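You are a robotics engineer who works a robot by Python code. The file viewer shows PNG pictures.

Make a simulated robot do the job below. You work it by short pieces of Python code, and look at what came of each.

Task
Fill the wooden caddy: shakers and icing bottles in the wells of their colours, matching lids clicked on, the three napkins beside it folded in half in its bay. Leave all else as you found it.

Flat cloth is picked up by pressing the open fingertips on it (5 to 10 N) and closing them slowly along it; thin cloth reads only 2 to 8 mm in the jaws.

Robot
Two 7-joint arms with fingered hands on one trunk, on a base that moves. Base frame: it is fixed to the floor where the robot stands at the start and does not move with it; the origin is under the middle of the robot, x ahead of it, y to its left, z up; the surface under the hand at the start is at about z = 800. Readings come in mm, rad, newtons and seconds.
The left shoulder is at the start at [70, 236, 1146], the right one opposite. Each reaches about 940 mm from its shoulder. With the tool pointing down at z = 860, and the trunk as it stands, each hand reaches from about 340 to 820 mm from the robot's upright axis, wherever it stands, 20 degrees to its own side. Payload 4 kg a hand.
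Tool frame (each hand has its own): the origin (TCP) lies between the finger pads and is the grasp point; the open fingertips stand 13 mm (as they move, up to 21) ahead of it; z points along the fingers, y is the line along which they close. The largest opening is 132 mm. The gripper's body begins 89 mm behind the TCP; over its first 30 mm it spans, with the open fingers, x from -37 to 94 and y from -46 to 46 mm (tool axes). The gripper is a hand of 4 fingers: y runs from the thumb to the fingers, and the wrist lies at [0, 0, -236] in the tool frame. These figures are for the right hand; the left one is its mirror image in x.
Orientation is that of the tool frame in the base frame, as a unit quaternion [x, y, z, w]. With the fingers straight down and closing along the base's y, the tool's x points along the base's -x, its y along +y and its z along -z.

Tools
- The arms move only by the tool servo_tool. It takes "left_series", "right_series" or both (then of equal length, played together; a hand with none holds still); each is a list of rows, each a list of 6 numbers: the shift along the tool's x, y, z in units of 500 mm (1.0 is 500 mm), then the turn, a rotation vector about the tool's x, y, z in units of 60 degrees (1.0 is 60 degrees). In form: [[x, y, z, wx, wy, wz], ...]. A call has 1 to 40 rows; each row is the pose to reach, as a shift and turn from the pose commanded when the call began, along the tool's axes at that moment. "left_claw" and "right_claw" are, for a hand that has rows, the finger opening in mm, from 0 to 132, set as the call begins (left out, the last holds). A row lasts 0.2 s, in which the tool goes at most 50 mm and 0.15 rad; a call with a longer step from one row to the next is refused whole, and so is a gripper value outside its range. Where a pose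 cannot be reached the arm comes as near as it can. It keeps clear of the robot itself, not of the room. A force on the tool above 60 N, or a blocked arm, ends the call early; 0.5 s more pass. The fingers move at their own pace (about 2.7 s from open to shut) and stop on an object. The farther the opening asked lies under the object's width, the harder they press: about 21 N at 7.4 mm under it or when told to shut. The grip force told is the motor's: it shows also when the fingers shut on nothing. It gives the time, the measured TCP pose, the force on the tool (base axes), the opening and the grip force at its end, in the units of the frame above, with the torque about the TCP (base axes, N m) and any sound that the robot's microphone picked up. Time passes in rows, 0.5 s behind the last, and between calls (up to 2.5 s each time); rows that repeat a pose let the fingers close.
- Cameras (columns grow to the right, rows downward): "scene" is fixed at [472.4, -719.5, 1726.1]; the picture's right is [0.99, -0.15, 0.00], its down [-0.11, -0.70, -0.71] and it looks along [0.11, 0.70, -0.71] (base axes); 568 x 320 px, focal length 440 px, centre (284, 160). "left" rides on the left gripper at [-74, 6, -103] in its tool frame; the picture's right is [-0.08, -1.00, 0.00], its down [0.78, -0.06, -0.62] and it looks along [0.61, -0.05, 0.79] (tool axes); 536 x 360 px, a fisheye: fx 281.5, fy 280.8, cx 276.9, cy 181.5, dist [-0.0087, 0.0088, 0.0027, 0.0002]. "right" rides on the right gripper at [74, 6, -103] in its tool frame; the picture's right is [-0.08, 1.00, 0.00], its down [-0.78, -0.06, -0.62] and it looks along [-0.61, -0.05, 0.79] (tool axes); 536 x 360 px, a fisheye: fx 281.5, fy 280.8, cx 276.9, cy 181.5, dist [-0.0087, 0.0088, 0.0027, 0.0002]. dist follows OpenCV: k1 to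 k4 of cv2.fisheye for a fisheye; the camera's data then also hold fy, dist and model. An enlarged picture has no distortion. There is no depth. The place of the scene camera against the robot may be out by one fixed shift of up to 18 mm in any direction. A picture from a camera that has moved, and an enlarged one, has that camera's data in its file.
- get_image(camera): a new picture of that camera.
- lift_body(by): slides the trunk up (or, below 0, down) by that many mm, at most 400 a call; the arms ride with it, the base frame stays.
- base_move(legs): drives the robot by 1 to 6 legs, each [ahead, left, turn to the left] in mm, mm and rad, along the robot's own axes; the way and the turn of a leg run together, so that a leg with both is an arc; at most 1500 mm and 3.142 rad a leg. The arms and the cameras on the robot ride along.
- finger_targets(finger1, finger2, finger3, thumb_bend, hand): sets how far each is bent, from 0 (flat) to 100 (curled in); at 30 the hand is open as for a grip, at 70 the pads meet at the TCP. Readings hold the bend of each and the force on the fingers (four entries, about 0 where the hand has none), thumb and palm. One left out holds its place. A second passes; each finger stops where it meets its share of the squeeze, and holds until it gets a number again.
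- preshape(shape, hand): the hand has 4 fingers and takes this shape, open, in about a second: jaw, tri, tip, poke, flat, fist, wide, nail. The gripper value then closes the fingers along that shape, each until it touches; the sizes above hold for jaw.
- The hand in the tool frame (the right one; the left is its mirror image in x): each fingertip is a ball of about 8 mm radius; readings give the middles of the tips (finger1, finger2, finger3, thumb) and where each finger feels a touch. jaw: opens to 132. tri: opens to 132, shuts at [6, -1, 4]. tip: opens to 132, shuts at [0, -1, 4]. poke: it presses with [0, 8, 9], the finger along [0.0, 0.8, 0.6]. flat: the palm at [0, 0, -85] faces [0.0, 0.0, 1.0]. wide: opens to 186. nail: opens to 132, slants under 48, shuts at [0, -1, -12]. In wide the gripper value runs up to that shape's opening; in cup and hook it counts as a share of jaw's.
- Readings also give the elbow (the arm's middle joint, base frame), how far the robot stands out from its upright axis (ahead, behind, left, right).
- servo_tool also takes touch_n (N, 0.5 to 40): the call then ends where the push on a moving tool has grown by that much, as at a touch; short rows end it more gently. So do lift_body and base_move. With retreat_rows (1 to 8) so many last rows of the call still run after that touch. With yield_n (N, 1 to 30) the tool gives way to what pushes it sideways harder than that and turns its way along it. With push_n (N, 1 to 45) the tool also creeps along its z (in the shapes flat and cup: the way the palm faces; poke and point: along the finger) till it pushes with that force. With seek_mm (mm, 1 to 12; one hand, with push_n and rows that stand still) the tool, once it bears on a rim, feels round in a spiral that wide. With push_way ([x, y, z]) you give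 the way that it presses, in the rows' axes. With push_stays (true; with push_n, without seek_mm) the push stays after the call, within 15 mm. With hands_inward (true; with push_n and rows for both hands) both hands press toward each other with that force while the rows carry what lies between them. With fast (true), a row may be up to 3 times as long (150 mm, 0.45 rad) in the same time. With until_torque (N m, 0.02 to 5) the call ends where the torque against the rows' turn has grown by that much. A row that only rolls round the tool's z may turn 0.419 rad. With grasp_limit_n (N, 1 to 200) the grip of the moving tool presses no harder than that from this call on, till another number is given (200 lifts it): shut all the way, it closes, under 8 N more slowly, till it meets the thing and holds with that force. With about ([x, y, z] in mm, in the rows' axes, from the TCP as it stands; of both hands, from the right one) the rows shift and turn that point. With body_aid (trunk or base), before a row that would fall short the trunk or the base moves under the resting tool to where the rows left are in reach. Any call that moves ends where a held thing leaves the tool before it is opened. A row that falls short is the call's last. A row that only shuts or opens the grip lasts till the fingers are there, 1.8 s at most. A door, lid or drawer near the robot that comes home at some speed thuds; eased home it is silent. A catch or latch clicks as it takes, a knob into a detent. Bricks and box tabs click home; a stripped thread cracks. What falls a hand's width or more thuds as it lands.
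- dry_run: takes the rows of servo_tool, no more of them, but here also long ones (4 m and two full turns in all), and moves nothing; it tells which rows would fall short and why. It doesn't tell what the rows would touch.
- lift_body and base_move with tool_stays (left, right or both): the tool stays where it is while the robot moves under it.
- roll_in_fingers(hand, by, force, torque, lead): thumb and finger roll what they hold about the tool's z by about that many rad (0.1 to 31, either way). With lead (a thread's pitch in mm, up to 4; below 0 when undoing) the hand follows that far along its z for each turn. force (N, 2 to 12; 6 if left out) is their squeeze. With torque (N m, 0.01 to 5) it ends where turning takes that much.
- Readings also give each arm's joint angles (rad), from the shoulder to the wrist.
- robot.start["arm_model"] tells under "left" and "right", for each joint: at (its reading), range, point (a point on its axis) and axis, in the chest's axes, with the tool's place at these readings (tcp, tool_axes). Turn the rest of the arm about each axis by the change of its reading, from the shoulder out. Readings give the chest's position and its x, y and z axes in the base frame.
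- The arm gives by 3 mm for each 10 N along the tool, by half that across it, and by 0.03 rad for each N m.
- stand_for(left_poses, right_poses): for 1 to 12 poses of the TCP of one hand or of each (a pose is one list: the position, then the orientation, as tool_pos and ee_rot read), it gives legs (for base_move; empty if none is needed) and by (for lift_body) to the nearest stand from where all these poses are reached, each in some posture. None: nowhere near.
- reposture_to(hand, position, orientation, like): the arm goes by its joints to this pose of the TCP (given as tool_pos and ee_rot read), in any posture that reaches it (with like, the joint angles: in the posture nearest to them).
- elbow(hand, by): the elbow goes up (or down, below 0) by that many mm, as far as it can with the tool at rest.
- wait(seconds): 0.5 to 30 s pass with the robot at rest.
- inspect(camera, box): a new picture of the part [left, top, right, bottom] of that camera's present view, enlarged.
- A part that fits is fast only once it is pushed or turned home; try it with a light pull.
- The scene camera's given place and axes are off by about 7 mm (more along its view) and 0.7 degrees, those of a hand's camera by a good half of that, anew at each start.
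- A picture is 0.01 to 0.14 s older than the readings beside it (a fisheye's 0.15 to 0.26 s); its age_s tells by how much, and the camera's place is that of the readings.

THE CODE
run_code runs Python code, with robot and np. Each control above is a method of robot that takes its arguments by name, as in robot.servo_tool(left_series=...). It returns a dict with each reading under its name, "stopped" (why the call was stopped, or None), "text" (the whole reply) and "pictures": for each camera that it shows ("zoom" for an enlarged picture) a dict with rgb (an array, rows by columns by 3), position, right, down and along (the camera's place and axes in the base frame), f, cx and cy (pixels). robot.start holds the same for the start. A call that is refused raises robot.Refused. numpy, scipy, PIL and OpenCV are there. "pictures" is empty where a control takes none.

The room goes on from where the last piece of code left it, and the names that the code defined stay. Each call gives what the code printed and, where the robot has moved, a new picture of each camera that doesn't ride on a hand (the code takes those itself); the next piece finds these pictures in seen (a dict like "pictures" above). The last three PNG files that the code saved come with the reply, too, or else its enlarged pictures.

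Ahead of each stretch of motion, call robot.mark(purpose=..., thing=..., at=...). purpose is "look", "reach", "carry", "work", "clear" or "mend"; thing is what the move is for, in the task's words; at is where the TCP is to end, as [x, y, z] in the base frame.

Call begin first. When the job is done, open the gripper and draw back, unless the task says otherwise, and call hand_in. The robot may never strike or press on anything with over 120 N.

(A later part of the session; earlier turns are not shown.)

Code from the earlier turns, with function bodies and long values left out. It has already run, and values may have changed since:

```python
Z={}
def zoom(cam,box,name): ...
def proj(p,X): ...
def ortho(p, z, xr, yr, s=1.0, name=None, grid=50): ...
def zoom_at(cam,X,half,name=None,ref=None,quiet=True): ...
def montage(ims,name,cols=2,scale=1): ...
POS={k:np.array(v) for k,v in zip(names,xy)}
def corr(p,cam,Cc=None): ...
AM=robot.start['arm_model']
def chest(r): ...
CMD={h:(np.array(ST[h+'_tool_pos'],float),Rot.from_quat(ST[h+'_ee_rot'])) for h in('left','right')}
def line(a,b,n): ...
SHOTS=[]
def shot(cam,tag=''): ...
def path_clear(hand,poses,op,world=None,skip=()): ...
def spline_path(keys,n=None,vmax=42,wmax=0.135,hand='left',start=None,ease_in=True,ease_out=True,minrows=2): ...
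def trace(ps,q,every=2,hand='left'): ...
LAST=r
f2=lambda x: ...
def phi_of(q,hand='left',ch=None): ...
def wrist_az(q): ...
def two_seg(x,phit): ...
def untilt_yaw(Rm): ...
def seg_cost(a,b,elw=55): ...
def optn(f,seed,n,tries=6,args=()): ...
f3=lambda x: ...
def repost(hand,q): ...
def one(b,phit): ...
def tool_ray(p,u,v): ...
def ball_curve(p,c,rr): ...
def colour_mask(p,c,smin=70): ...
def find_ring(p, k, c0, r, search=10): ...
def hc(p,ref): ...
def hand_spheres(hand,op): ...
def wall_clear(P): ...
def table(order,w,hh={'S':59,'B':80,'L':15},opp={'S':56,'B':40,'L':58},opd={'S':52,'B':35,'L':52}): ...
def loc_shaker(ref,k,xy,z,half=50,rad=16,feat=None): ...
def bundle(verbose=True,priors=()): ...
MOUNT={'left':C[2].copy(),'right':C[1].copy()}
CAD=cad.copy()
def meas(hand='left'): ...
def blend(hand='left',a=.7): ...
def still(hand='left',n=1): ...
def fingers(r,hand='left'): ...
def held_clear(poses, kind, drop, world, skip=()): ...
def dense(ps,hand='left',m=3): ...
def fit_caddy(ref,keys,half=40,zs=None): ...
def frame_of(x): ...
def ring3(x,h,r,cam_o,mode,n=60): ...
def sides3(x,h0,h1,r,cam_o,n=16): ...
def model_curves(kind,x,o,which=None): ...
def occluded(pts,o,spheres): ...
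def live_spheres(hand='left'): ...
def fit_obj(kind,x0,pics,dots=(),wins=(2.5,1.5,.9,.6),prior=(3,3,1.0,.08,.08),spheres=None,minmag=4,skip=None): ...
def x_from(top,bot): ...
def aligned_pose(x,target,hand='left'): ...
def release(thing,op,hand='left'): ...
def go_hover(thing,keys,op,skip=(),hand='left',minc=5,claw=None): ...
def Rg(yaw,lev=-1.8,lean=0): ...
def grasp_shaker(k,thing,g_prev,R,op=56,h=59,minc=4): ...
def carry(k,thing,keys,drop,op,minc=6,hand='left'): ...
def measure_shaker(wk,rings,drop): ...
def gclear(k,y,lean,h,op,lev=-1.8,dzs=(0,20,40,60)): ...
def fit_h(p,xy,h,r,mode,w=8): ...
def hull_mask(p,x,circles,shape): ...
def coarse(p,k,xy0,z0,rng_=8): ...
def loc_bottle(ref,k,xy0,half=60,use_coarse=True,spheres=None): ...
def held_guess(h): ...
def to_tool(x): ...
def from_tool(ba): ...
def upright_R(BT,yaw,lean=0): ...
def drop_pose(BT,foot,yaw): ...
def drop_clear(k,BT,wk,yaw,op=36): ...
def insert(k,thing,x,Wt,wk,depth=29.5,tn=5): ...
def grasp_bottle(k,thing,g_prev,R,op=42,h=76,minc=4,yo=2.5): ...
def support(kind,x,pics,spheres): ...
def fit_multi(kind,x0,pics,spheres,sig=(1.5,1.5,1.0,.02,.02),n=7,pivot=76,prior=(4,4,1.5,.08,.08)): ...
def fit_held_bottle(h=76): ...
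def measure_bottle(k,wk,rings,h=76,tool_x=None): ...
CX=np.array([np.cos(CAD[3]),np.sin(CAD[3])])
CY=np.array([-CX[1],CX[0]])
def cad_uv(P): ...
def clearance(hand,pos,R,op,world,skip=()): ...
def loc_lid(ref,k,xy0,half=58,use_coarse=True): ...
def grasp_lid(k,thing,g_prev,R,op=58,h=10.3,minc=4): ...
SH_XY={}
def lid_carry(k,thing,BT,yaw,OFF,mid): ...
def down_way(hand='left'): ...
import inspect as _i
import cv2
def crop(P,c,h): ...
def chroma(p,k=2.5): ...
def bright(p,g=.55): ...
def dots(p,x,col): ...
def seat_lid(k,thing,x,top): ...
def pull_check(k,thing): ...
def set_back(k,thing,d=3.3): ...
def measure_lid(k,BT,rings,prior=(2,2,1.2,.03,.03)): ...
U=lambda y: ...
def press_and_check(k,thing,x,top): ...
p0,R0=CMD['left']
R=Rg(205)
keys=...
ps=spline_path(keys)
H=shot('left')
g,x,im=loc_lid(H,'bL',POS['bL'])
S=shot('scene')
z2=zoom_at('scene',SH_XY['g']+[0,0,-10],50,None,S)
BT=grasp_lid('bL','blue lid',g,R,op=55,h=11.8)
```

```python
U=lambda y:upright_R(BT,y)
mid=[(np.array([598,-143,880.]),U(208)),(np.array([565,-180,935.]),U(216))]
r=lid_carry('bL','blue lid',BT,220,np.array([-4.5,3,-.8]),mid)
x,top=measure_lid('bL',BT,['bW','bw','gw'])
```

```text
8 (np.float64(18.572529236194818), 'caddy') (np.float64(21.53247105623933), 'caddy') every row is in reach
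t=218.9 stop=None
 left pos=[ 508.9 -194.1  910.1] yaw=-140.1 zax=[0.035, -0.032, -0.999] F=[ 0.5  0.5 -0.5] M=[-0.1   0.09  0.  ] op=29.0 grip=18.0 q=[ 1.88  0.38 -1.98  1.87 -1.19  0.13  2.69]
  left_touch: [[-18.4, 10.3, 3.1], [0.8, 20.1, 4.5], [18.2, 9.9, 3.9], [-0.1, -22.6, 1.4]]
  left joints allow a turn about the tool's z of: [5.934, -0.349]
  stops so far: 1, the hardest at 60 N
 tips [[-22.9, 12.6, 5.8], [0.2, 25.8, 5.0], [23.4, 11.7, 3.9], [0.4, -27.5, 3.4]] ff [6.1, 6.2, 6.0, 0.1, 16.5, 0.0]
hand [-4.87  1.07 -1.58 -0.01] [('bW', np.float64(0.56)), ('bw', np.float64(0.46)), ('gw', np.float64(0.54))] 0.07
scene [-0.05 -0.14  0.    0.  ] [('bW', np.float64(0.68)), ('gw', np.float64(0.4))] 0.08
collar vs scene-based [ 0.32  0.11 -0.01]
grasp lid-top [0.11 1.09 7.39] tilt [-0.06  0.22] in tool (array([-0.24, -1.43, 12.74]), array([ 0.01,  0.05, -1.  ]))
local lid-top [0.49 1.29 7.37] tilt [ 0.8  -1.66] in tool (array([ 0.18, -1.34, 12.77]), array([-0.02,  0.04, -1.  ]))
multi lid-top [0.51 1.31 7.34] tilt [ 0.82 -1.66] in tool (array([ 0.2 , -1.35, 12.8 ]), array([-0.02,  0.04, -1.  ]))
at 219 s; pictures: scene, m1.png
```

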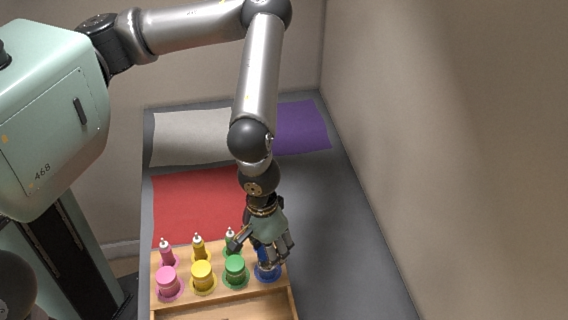

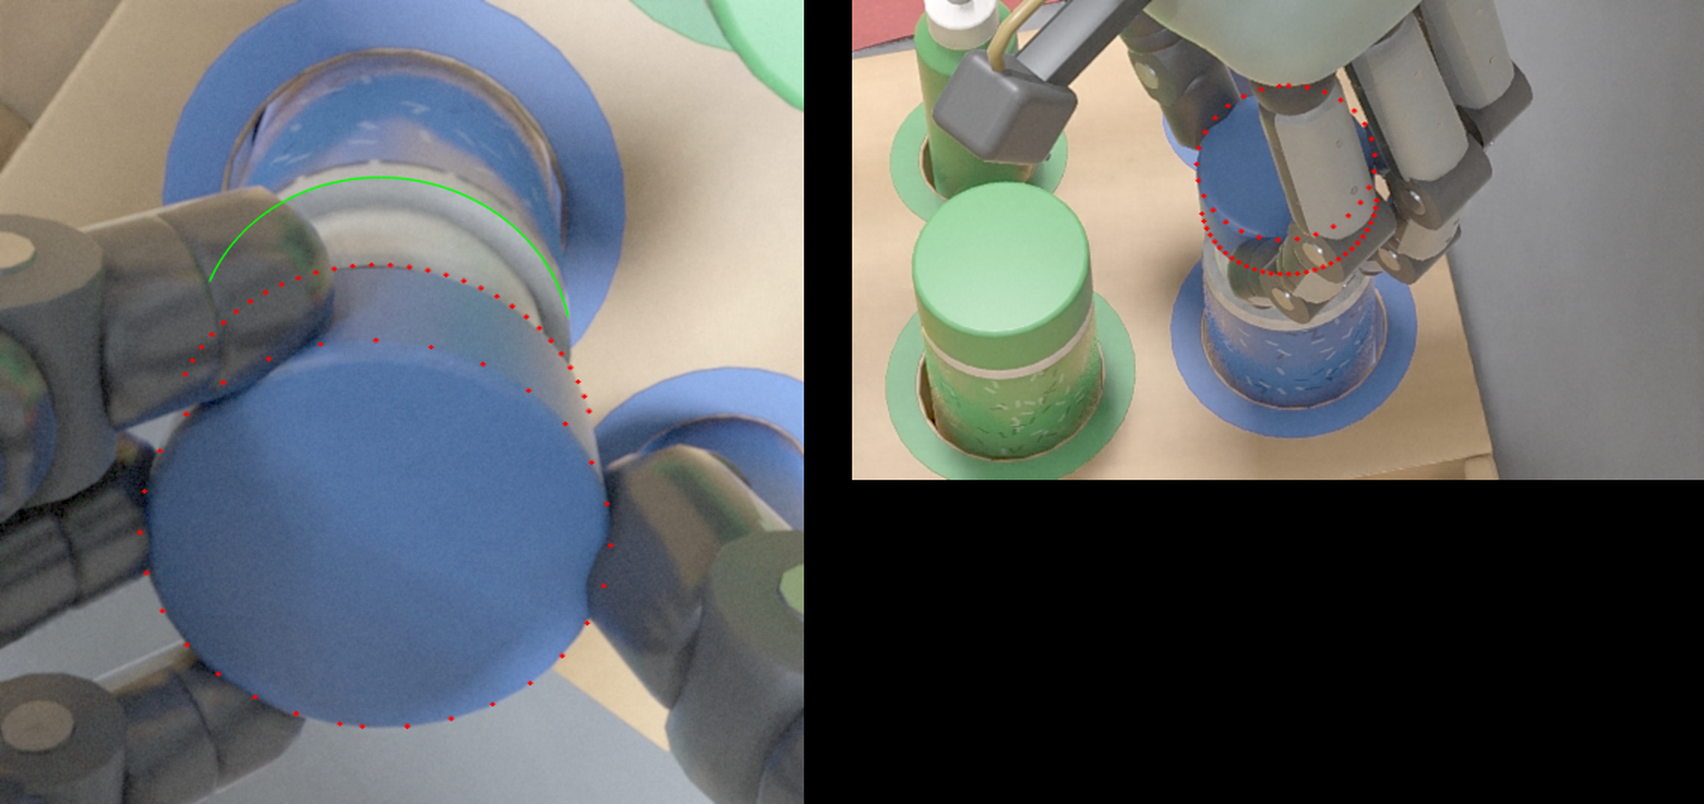

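```python
BT2=(np.array([0.1,-1.4,13.]),np.array(BT[1]))
x=from_tool(BT2);print(x[:3]-top,np.degrees(x[3:]))
r=press_and_check('bL','blue lid',x,top)
```

```text
[0.4  1.28 7.13] [-0.06  0.22]
t=221.4 stop=stopped in row 9 (left hand): the force on the tool changed by as much as was asked; the commanded pose now lies on the row's line, as far along as the tool got
 left pos=[ 508.3 -195.6  891.8] yaw=-140.1 zax=[0.044, -0.033, -0.998] F=[ 0.5 -0.3  1.6] M=[ 0.04  0.04 -0.01] op=29.0 grip=18.1 q=[ 1.84  0.37 -2.    1.86 -1.18  0.09  2.69]
  left_touch: [[-18.1, 8.5, 3.7], [-0.4, 20.4, 3.2], [17.7, 10.2, 3.1], [0.3, -21.9, 2.5]]
  left joints allow a turn about the tool's z of: [5.934, -0.349]
  stops so far: 1, the hardest at 60 N
  stopped in row 9 (left hand): the force on the tool changed by as much as was asked; the commanded pose now lies on the row's line, as far along as the tool got
depth below top 11.166192965816435 stopped in row 9 (left hand): the force on the tool changed by as much as was asked; the commanded pose now lies on the row's line, as far along as the tool got
t=222.4 stop=None
 left pos=[ 508.3 -195.6  889.2] yaw=-140.1 zax=[0.043, -0.036, -0.998] F=[-1.   2.7 14. ] M=[ 0.08  0.11 -0.01] op=29.7 grip=18.0 q=[ 1.83  0.37 -2.    1.85 -1.17  0.09  2.69]
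  left_mean force: [0.28, 0.58, 9.35]
  left_touch: [[-18.3, 8.7, 5.5], [0.1, 20.0, 3.3], [17.1, 9.7, 2.3], [-0.1, -21.9, 2.8]]
  right_mean force: [-0.13, 0.04, 0.24]
  left joints allow a turn about the tool's z of: [5.934, -0.349]
  heard: snap
  stops so far: 1, the hardest at 60 N
depth 13.766192965816344
pull [0.07, -0.05, -0.94] [-0.4  0.6  3.1]
at 223 s; pictures: scene, m1.png
```

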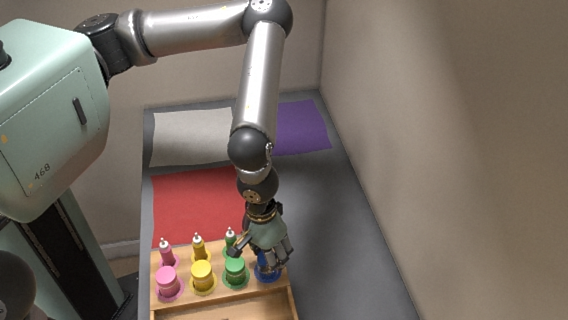

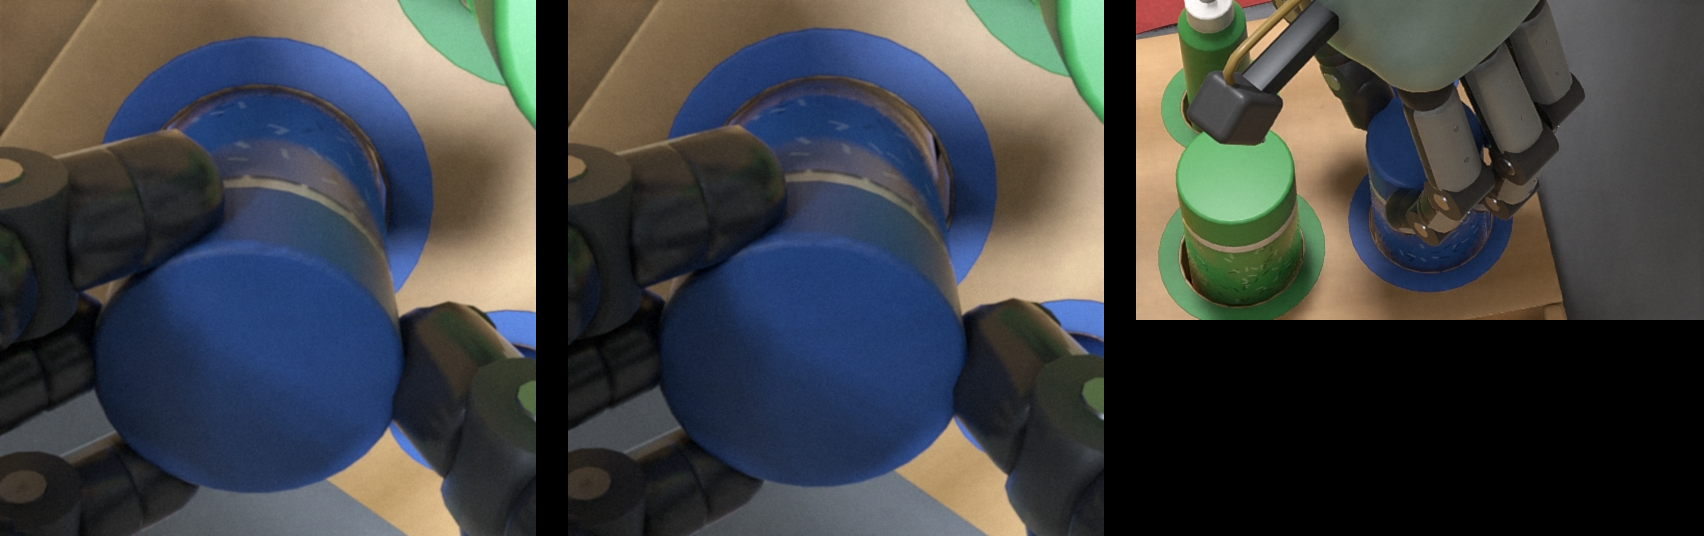

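```python
r=set_back('bL','blue lid',2.6)
S=shot('scene');V=shot('left');W=shot('right')
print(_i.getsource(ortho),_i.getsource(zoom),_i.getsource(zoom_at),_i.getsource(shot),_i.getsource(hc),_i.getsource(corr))
print(list(SHOTS.keys()) if isinstance(SHOTS,dict) else len(SHOTS), list(Z.keys()))
montage([V['rgb'],W['rgb']],'m1.png',scale=1.5)
```

```text
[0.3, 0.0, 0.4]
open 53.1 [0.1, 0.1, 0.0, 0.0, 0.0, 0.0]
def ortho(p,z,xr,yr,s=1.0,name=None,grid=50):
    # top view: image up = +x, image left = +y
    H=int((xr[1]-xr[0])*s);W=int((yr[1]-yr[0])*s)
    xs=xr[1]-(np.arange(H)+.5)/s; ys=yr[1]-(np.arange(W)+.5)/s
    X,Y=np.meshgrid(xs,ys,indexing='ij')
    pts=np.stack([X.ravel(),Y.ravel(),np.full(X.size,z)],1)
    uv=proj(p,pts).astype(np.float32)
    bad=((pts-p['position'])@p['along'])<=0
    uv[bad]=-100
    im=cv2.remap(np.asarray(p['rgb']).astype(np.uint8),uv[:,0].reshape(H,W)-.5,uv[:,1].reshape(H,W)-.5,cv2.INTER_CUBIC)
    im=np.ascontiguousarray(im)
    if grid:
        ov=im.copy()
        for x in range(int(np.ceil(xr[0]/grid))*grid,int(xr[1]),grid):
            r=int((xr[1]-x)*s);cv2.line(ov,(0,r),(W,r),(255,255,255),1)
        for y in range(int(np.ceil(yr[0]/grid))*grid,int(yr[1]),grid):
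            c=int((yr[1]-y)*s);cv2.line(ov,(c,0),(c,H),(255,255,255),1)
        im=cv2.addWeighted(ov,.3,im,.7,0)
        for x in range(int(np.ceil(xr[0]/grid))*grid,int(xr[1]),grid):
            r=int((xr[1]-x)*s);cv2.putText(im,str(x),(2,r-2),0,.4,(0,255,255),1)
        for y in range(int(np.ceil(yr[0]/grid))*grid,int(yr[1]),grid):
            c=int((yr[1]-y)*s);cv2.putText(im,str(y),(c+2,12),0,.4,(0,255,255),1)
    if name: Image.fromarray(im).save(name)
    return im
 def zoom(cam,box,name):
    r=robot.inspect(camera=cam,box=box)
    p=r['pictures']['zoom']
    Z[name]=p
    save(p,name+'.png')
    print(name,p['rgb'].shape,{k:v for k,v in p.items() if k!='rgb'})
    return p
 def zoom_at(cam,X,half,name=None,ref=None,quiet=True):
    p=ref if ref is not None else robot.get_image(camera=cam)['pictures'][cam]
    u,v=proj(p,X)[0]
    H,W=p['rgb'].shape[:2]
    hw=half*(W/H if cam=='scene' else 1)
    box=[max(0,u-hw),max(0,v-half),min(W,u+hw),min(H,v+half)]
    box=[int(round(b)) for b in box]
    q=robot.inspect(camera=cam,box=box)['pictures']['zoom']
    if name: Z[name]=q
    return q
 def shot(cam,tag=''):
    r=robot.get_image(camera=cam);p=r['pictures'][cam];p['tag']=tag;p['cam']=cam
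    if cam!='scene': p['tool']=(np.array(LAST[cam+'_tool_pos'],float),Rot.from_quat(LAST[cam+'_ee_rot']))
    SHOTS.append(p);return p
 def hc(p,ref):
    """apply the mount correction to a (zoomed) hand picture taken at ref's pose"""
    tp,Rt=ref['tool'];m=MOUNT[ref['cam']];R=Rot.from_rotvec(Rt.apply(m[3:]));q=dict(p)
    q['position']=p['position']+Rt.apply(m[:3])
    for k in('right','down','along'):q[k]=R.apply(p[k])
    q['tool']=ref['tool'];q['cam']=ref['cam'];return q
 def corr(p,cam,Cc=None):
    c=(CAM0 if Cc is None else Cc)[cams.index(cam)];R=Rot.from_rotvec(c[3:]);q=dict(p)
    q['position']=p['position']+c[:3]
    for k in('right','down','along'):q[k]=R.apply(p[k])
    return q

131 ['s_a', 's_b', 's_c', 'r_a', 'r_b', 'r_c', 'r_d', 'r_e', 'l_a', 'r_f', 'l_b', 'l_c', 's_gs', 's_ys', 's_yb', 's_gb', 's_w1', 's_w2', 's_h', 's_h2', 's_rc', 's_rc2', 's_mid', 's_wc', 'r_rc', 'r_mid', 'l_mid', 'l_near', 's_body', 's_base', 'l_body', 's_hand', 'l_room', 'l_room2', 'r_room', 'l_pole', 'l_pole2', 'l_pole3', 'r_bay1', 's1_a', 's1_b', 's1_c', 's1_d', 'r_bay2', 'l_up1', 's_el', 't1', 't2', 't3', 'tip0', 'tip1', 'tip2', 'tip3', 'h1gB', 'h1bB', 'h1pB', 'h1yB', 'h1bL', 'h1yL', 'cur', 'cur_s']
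at 226 s; pictures: scene, m1.png
```

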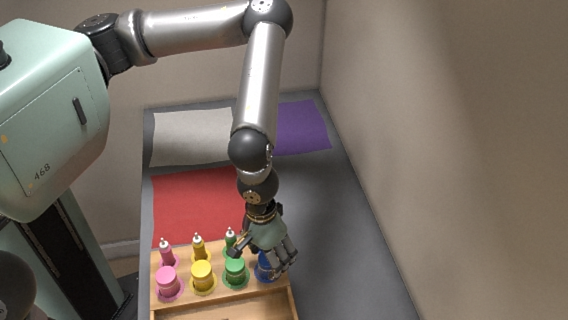

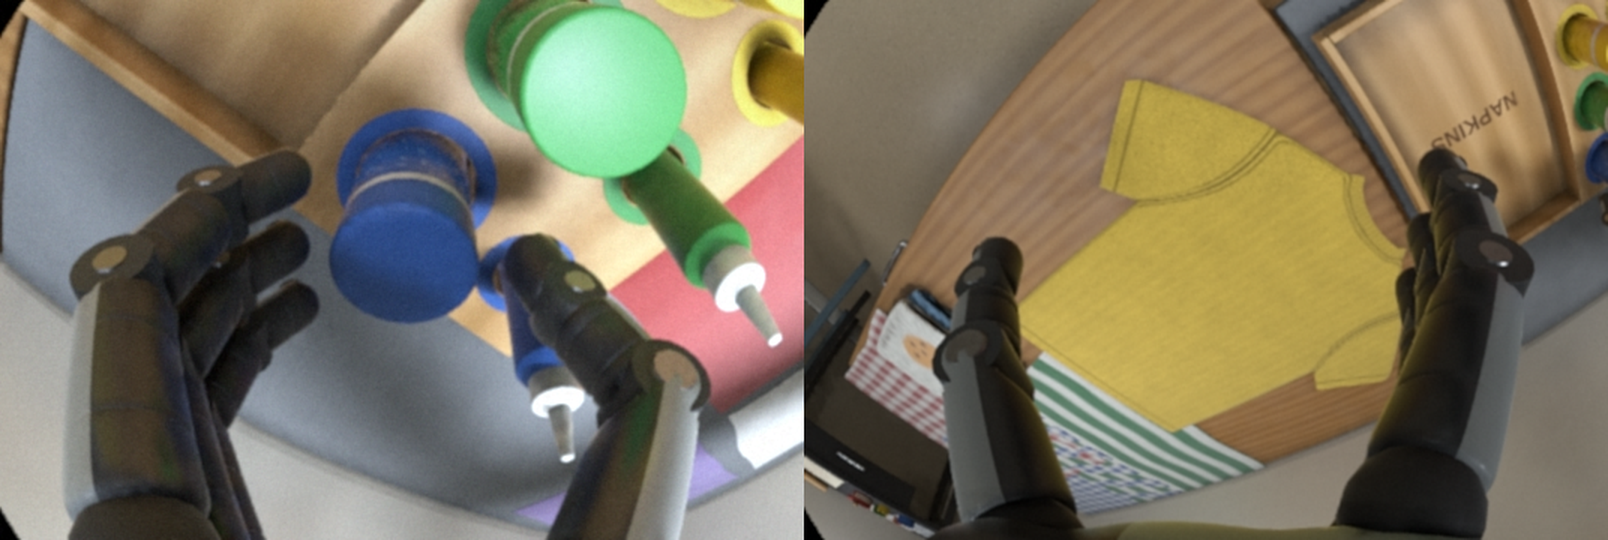

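```python
S=shot('scene')
a=robot.inspect(camera='scene',box=[140,95,250,170])['pictures']['zoom'];b=robot.inspect(camera='scene',box=[140,160,262,250])['pictures']['zoom']
W=shot('right');c=robot.inspect(camera='right',box=[320,0,536,170])['pictures']['zoom'];Z['r_bay3']=hc(c,W)
montage([a['rgb'],b['rgb'],c['rgb'],Z['r_bay1']['rgb']],'m1.png',cols=2,scale=1.5)
montage([Z[k]['rgb'] for k in('s_base','l_body','l_room','l_room2','r_room','l_pole')],'m2.png',cols=3,scale=1)
```

```text
at 226 s; pictures: m1.png, m2.png
```

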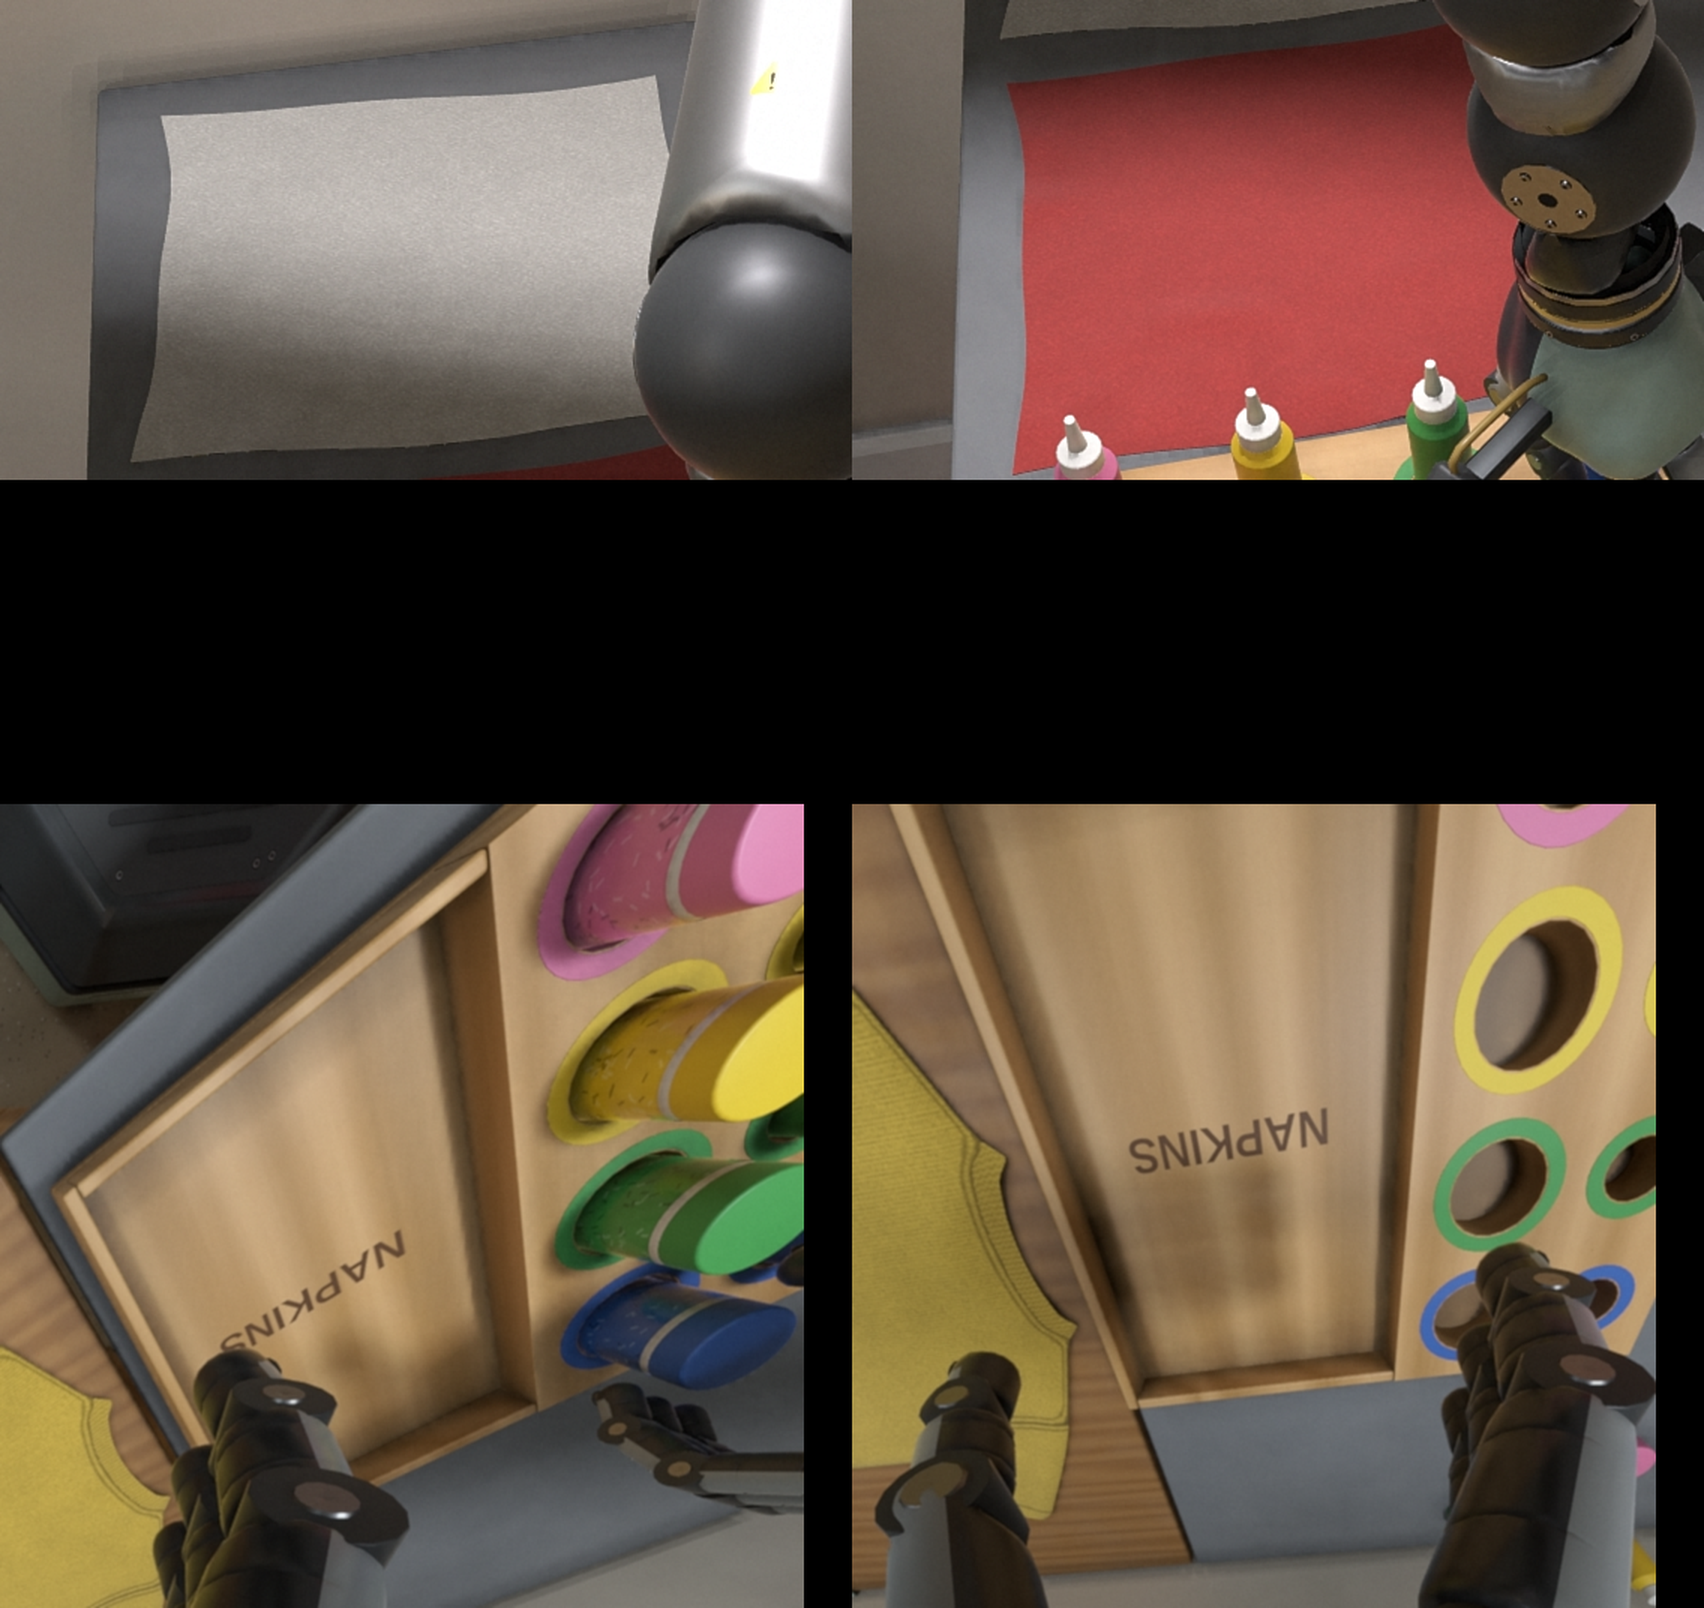

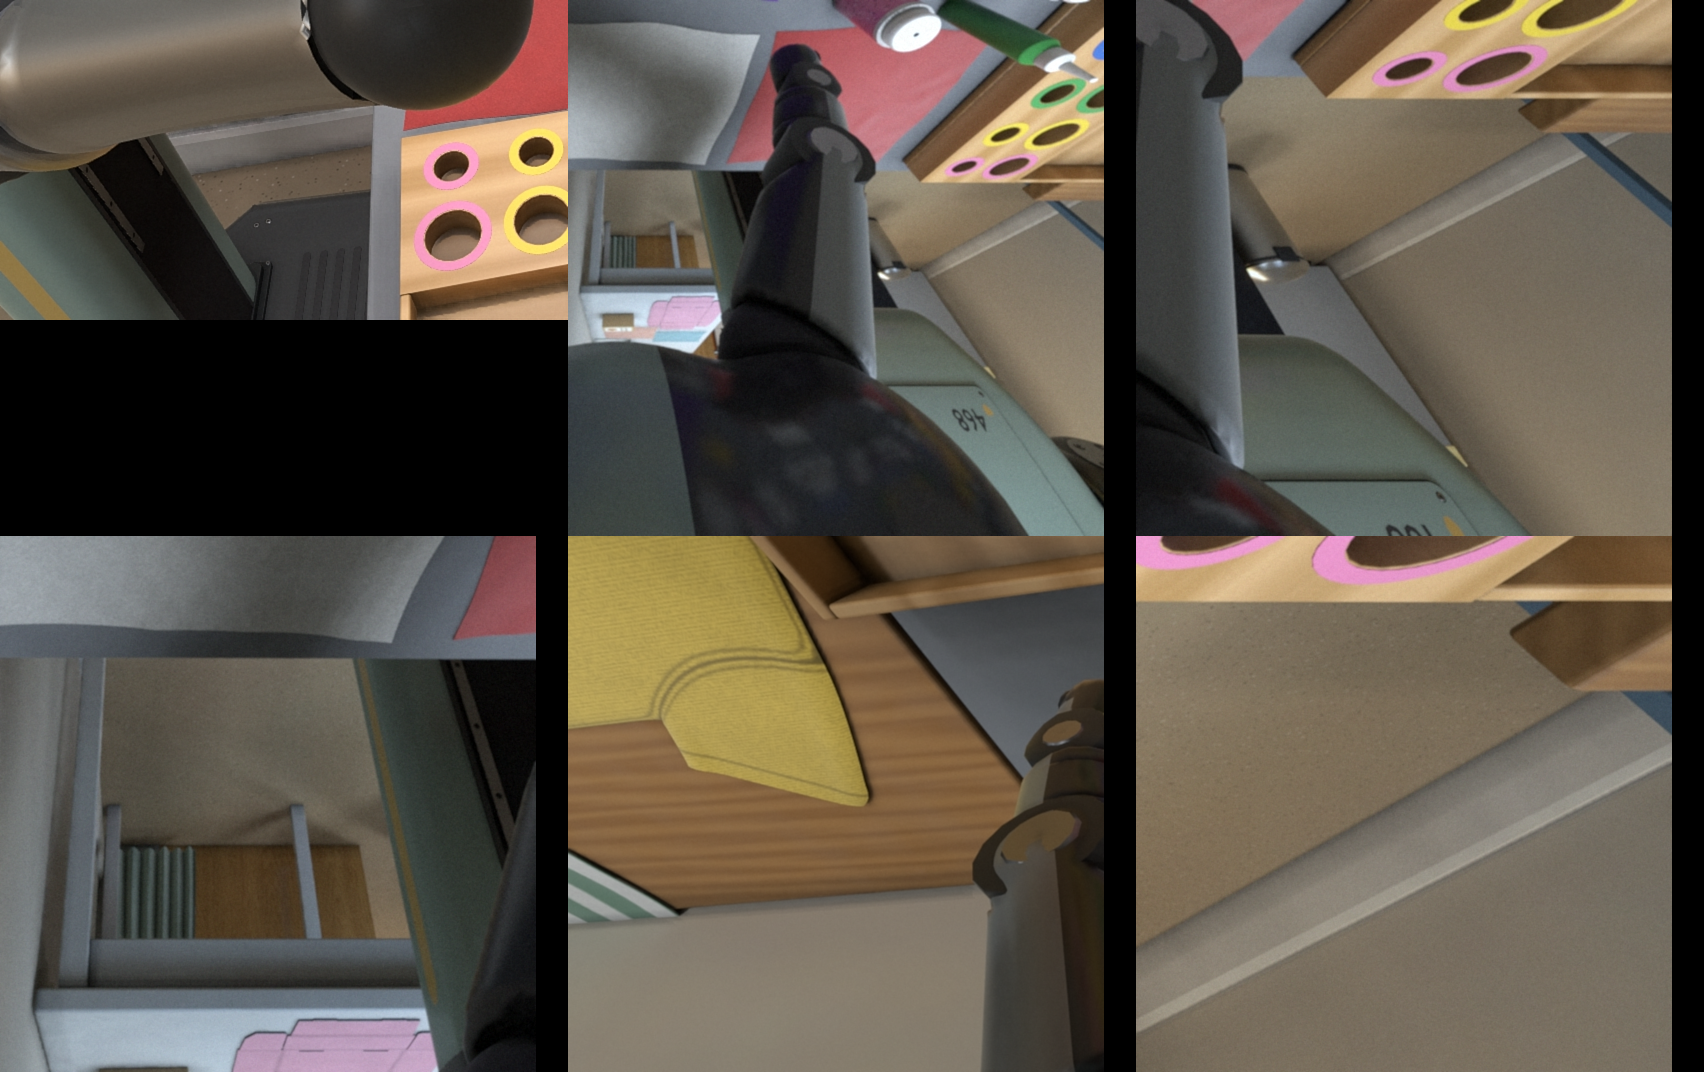

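```python
print(np.array(AM['left']['range']).T,np.array(AM['right']['range']).T,np.array(AM['left']['point']).round(),np.array(AM['left']['axis']).round(2),AM['left']['at'],sep='\n')
print(CAD,CX,CY,MOUNT)
def cadp(u,v,z): return np.array([CAD[0],CAD[1],0])+np.multiply.outer(u,[*CX[:2],0])+np.multiply.outer(v,[*CY[:2],0])+np.multiply.outer(z,[0,0,1.])
def ortho_c(p,z,ur=(-70,290),vr=(-240,20),s=2.2,grid=20,lines=()):
    # right = +u, up = +v
    W_=int((ur[1]-ur[0])*s);H_=int((vr[1]-vr[0])*s)
    Uu,Vv=np.meshgrid(ur[0]+(np.arange(W_)+.5)/s,vr[1]-(np.arange(H_)+.5)/s)
    uv=proj(p,cadp(Uu.ravel(),Vv.ravel(),np.full(Uu.size,z))).astype(np.float32)
    im=np.ascontiguousarray(cv2.remap(np.asarray(p['rgb']).astype(np.uint8),uv[:,0].reshape(H_,W_)-.5,uv[:,1].reshape(H_,W_)-.5,cv2.INTER_CUBIC));ov=im.copy()
    if grid:
        for u in range(int(np.ceil(ur[0]/grid))*grid,int(ur[1]),grid): c=int((u-ur[0])*s);cv2.line(ov,(c,0),(c,H_),(255,255,255),1)
        for v in range(int(np.ceil(vr[0]/grid))*grid,int(vr[1]),grid): c=int((vr[1]-v)*s);cv2.line(ov,(0,c),(W_,c),(255,255,255),1)
        im=cv2.addWeighted(ov,.25,im,.75,0)
        for u in range(int(np.ceil(ur[0]/grid))*grid,int(ur[1]),grid): cv2.putText(im,str(u),(int((u-ur[0])*s)+2,12),0,.38,(0,255,255),1)
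        for v in range(int(np.ceil(vr[0]/grid))*grid,int(vr[1]),grid): cv2.putText(im,str(v),(2,int((vr[1]-v)*s)-2),0,.38,(0,255,255),1)
    return im
B1=hc(Z['r_bay1'],SHOTS[0]) if 'tool' in SHOTS[0] else Z['r_bay1'];B2=hc(Z['r_bay2'],SHOTS[2]);B3=Z['r_bay3']
Sb=corr(robot.inspect(camera='scene',box=[140,230,310,320])['pictures']['zoom'],'scene')
montage([ortho_c(p,841.7) for p in(B1,B2,B3,Sb)],'m1.png',cols=2)
montage([ortho_c(p,806) for p in(B1,B2,B3,Sb)],'m2.png',cols=2)
```

```text
[[-1.15 -0.4  -2.57  0.03 -1.47 -2.01 -3.  ]
 [ 2.97  2.57  2.57  2.51  1.47  2.01  3.  ]]
[[-1.15 -0.4  -2.57  0.03 -1.47 -2.01 -3.  ]
 [ 2.97  2.57  2.57  2.51  1.47  2.01  3.  ]]
[[ 65. 162.   1.]
 [ 65. 235.   1.]
 [151. 200.  49.]
 [363. 147. 158.]
 [514. 385. 148.]
 [547. 370.  79.]
 [548. 370.  24.]]
[[ 0.   -1.   -0.  ]
 [-0.49 -0.    0.87]
 [-0.82  0.34 -0.46]
 [-0.38  0.28  0.88]
 [-0.81  0.36 -0.47]
 [ 0.4   0.91  0.  ]
 [-0.   -0.    1.  ]]
[2.08148, -0.34348, 1.87204, 1.54566, 1.46782, 0.48084, -1.15122]
[ 297.53 -209.23  841.68    0.06   72.16   66.08   31.23   23.26] [1.   0.06] [-0.06  1.  ] {'left': array([ 3.12, -2.17,  5.1 ,  0.  , -0.  ,  0.  ]), 'right': array([ 1.64,  3.11, -3.96,  0.  ,  0.  ,  0.  ])}
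at 226 s; pictures: m1.png, m2.png
```

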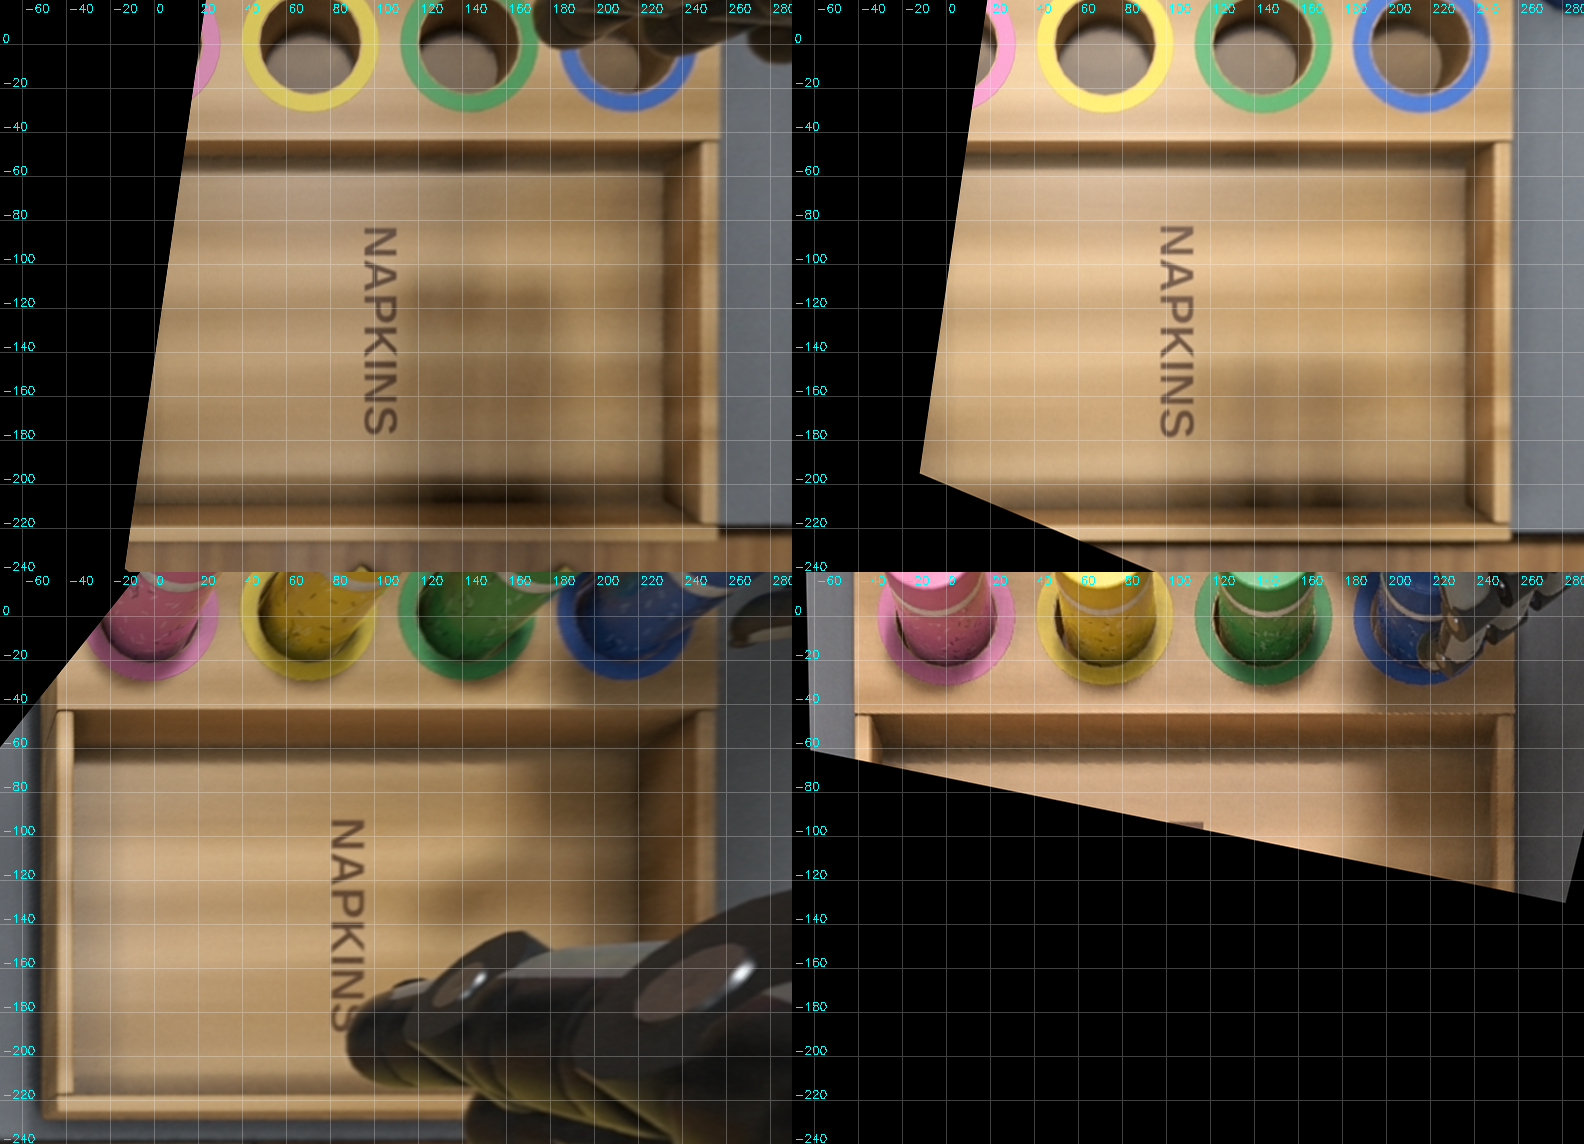

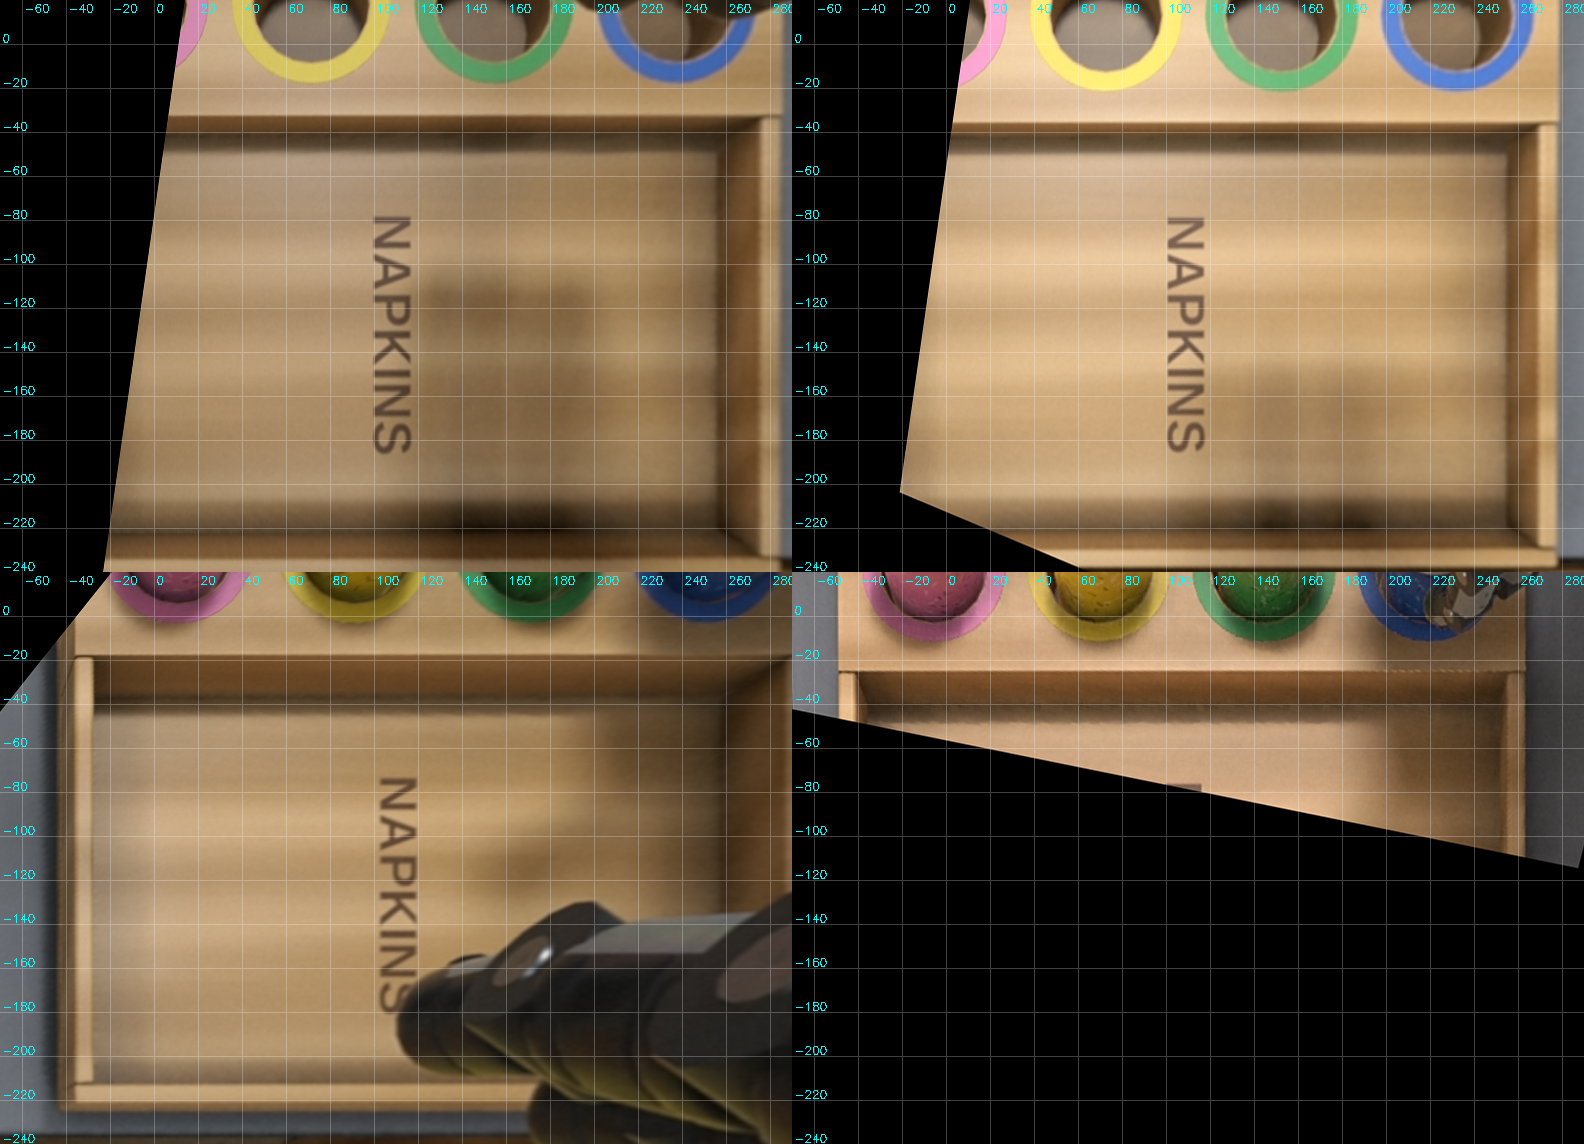

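```python
print(robot.start['stands out'])
idx=[i for i,p in enumerate(SHOTS) if p['cam']=='scene'];print(idx[-25:])
montage([cv2.putText(np.ascontiguousarray(SHOTS[i]['rgb']).copy(),str(i),(400,40),0,1,(255,255,255),2) for i in idx[-16:]],'m1.png',cols=4,scale=.75)
Sb=corr(robot.inspect(camera='scene',box=[0,200,213,320])['pictures']['zoom'],'scene')
montage([Sb['rgb'],bright(Sb,.45)['rgb'],bright(Z['s_base'],.45)['rgb']],'m2.png',cols=2,scale=1.4)
```

```text
[660.0, 290.0, 460.0, 420.0]
[66, 71, 73, 74, 76, 81, 83, 85, 87, 89, 91, 92, 94, 99, 101, 104, 107, 112, 114, 117, 119, 124, 127, 128, 131]
at 226 s; pictures: m1.png, m2.png
```

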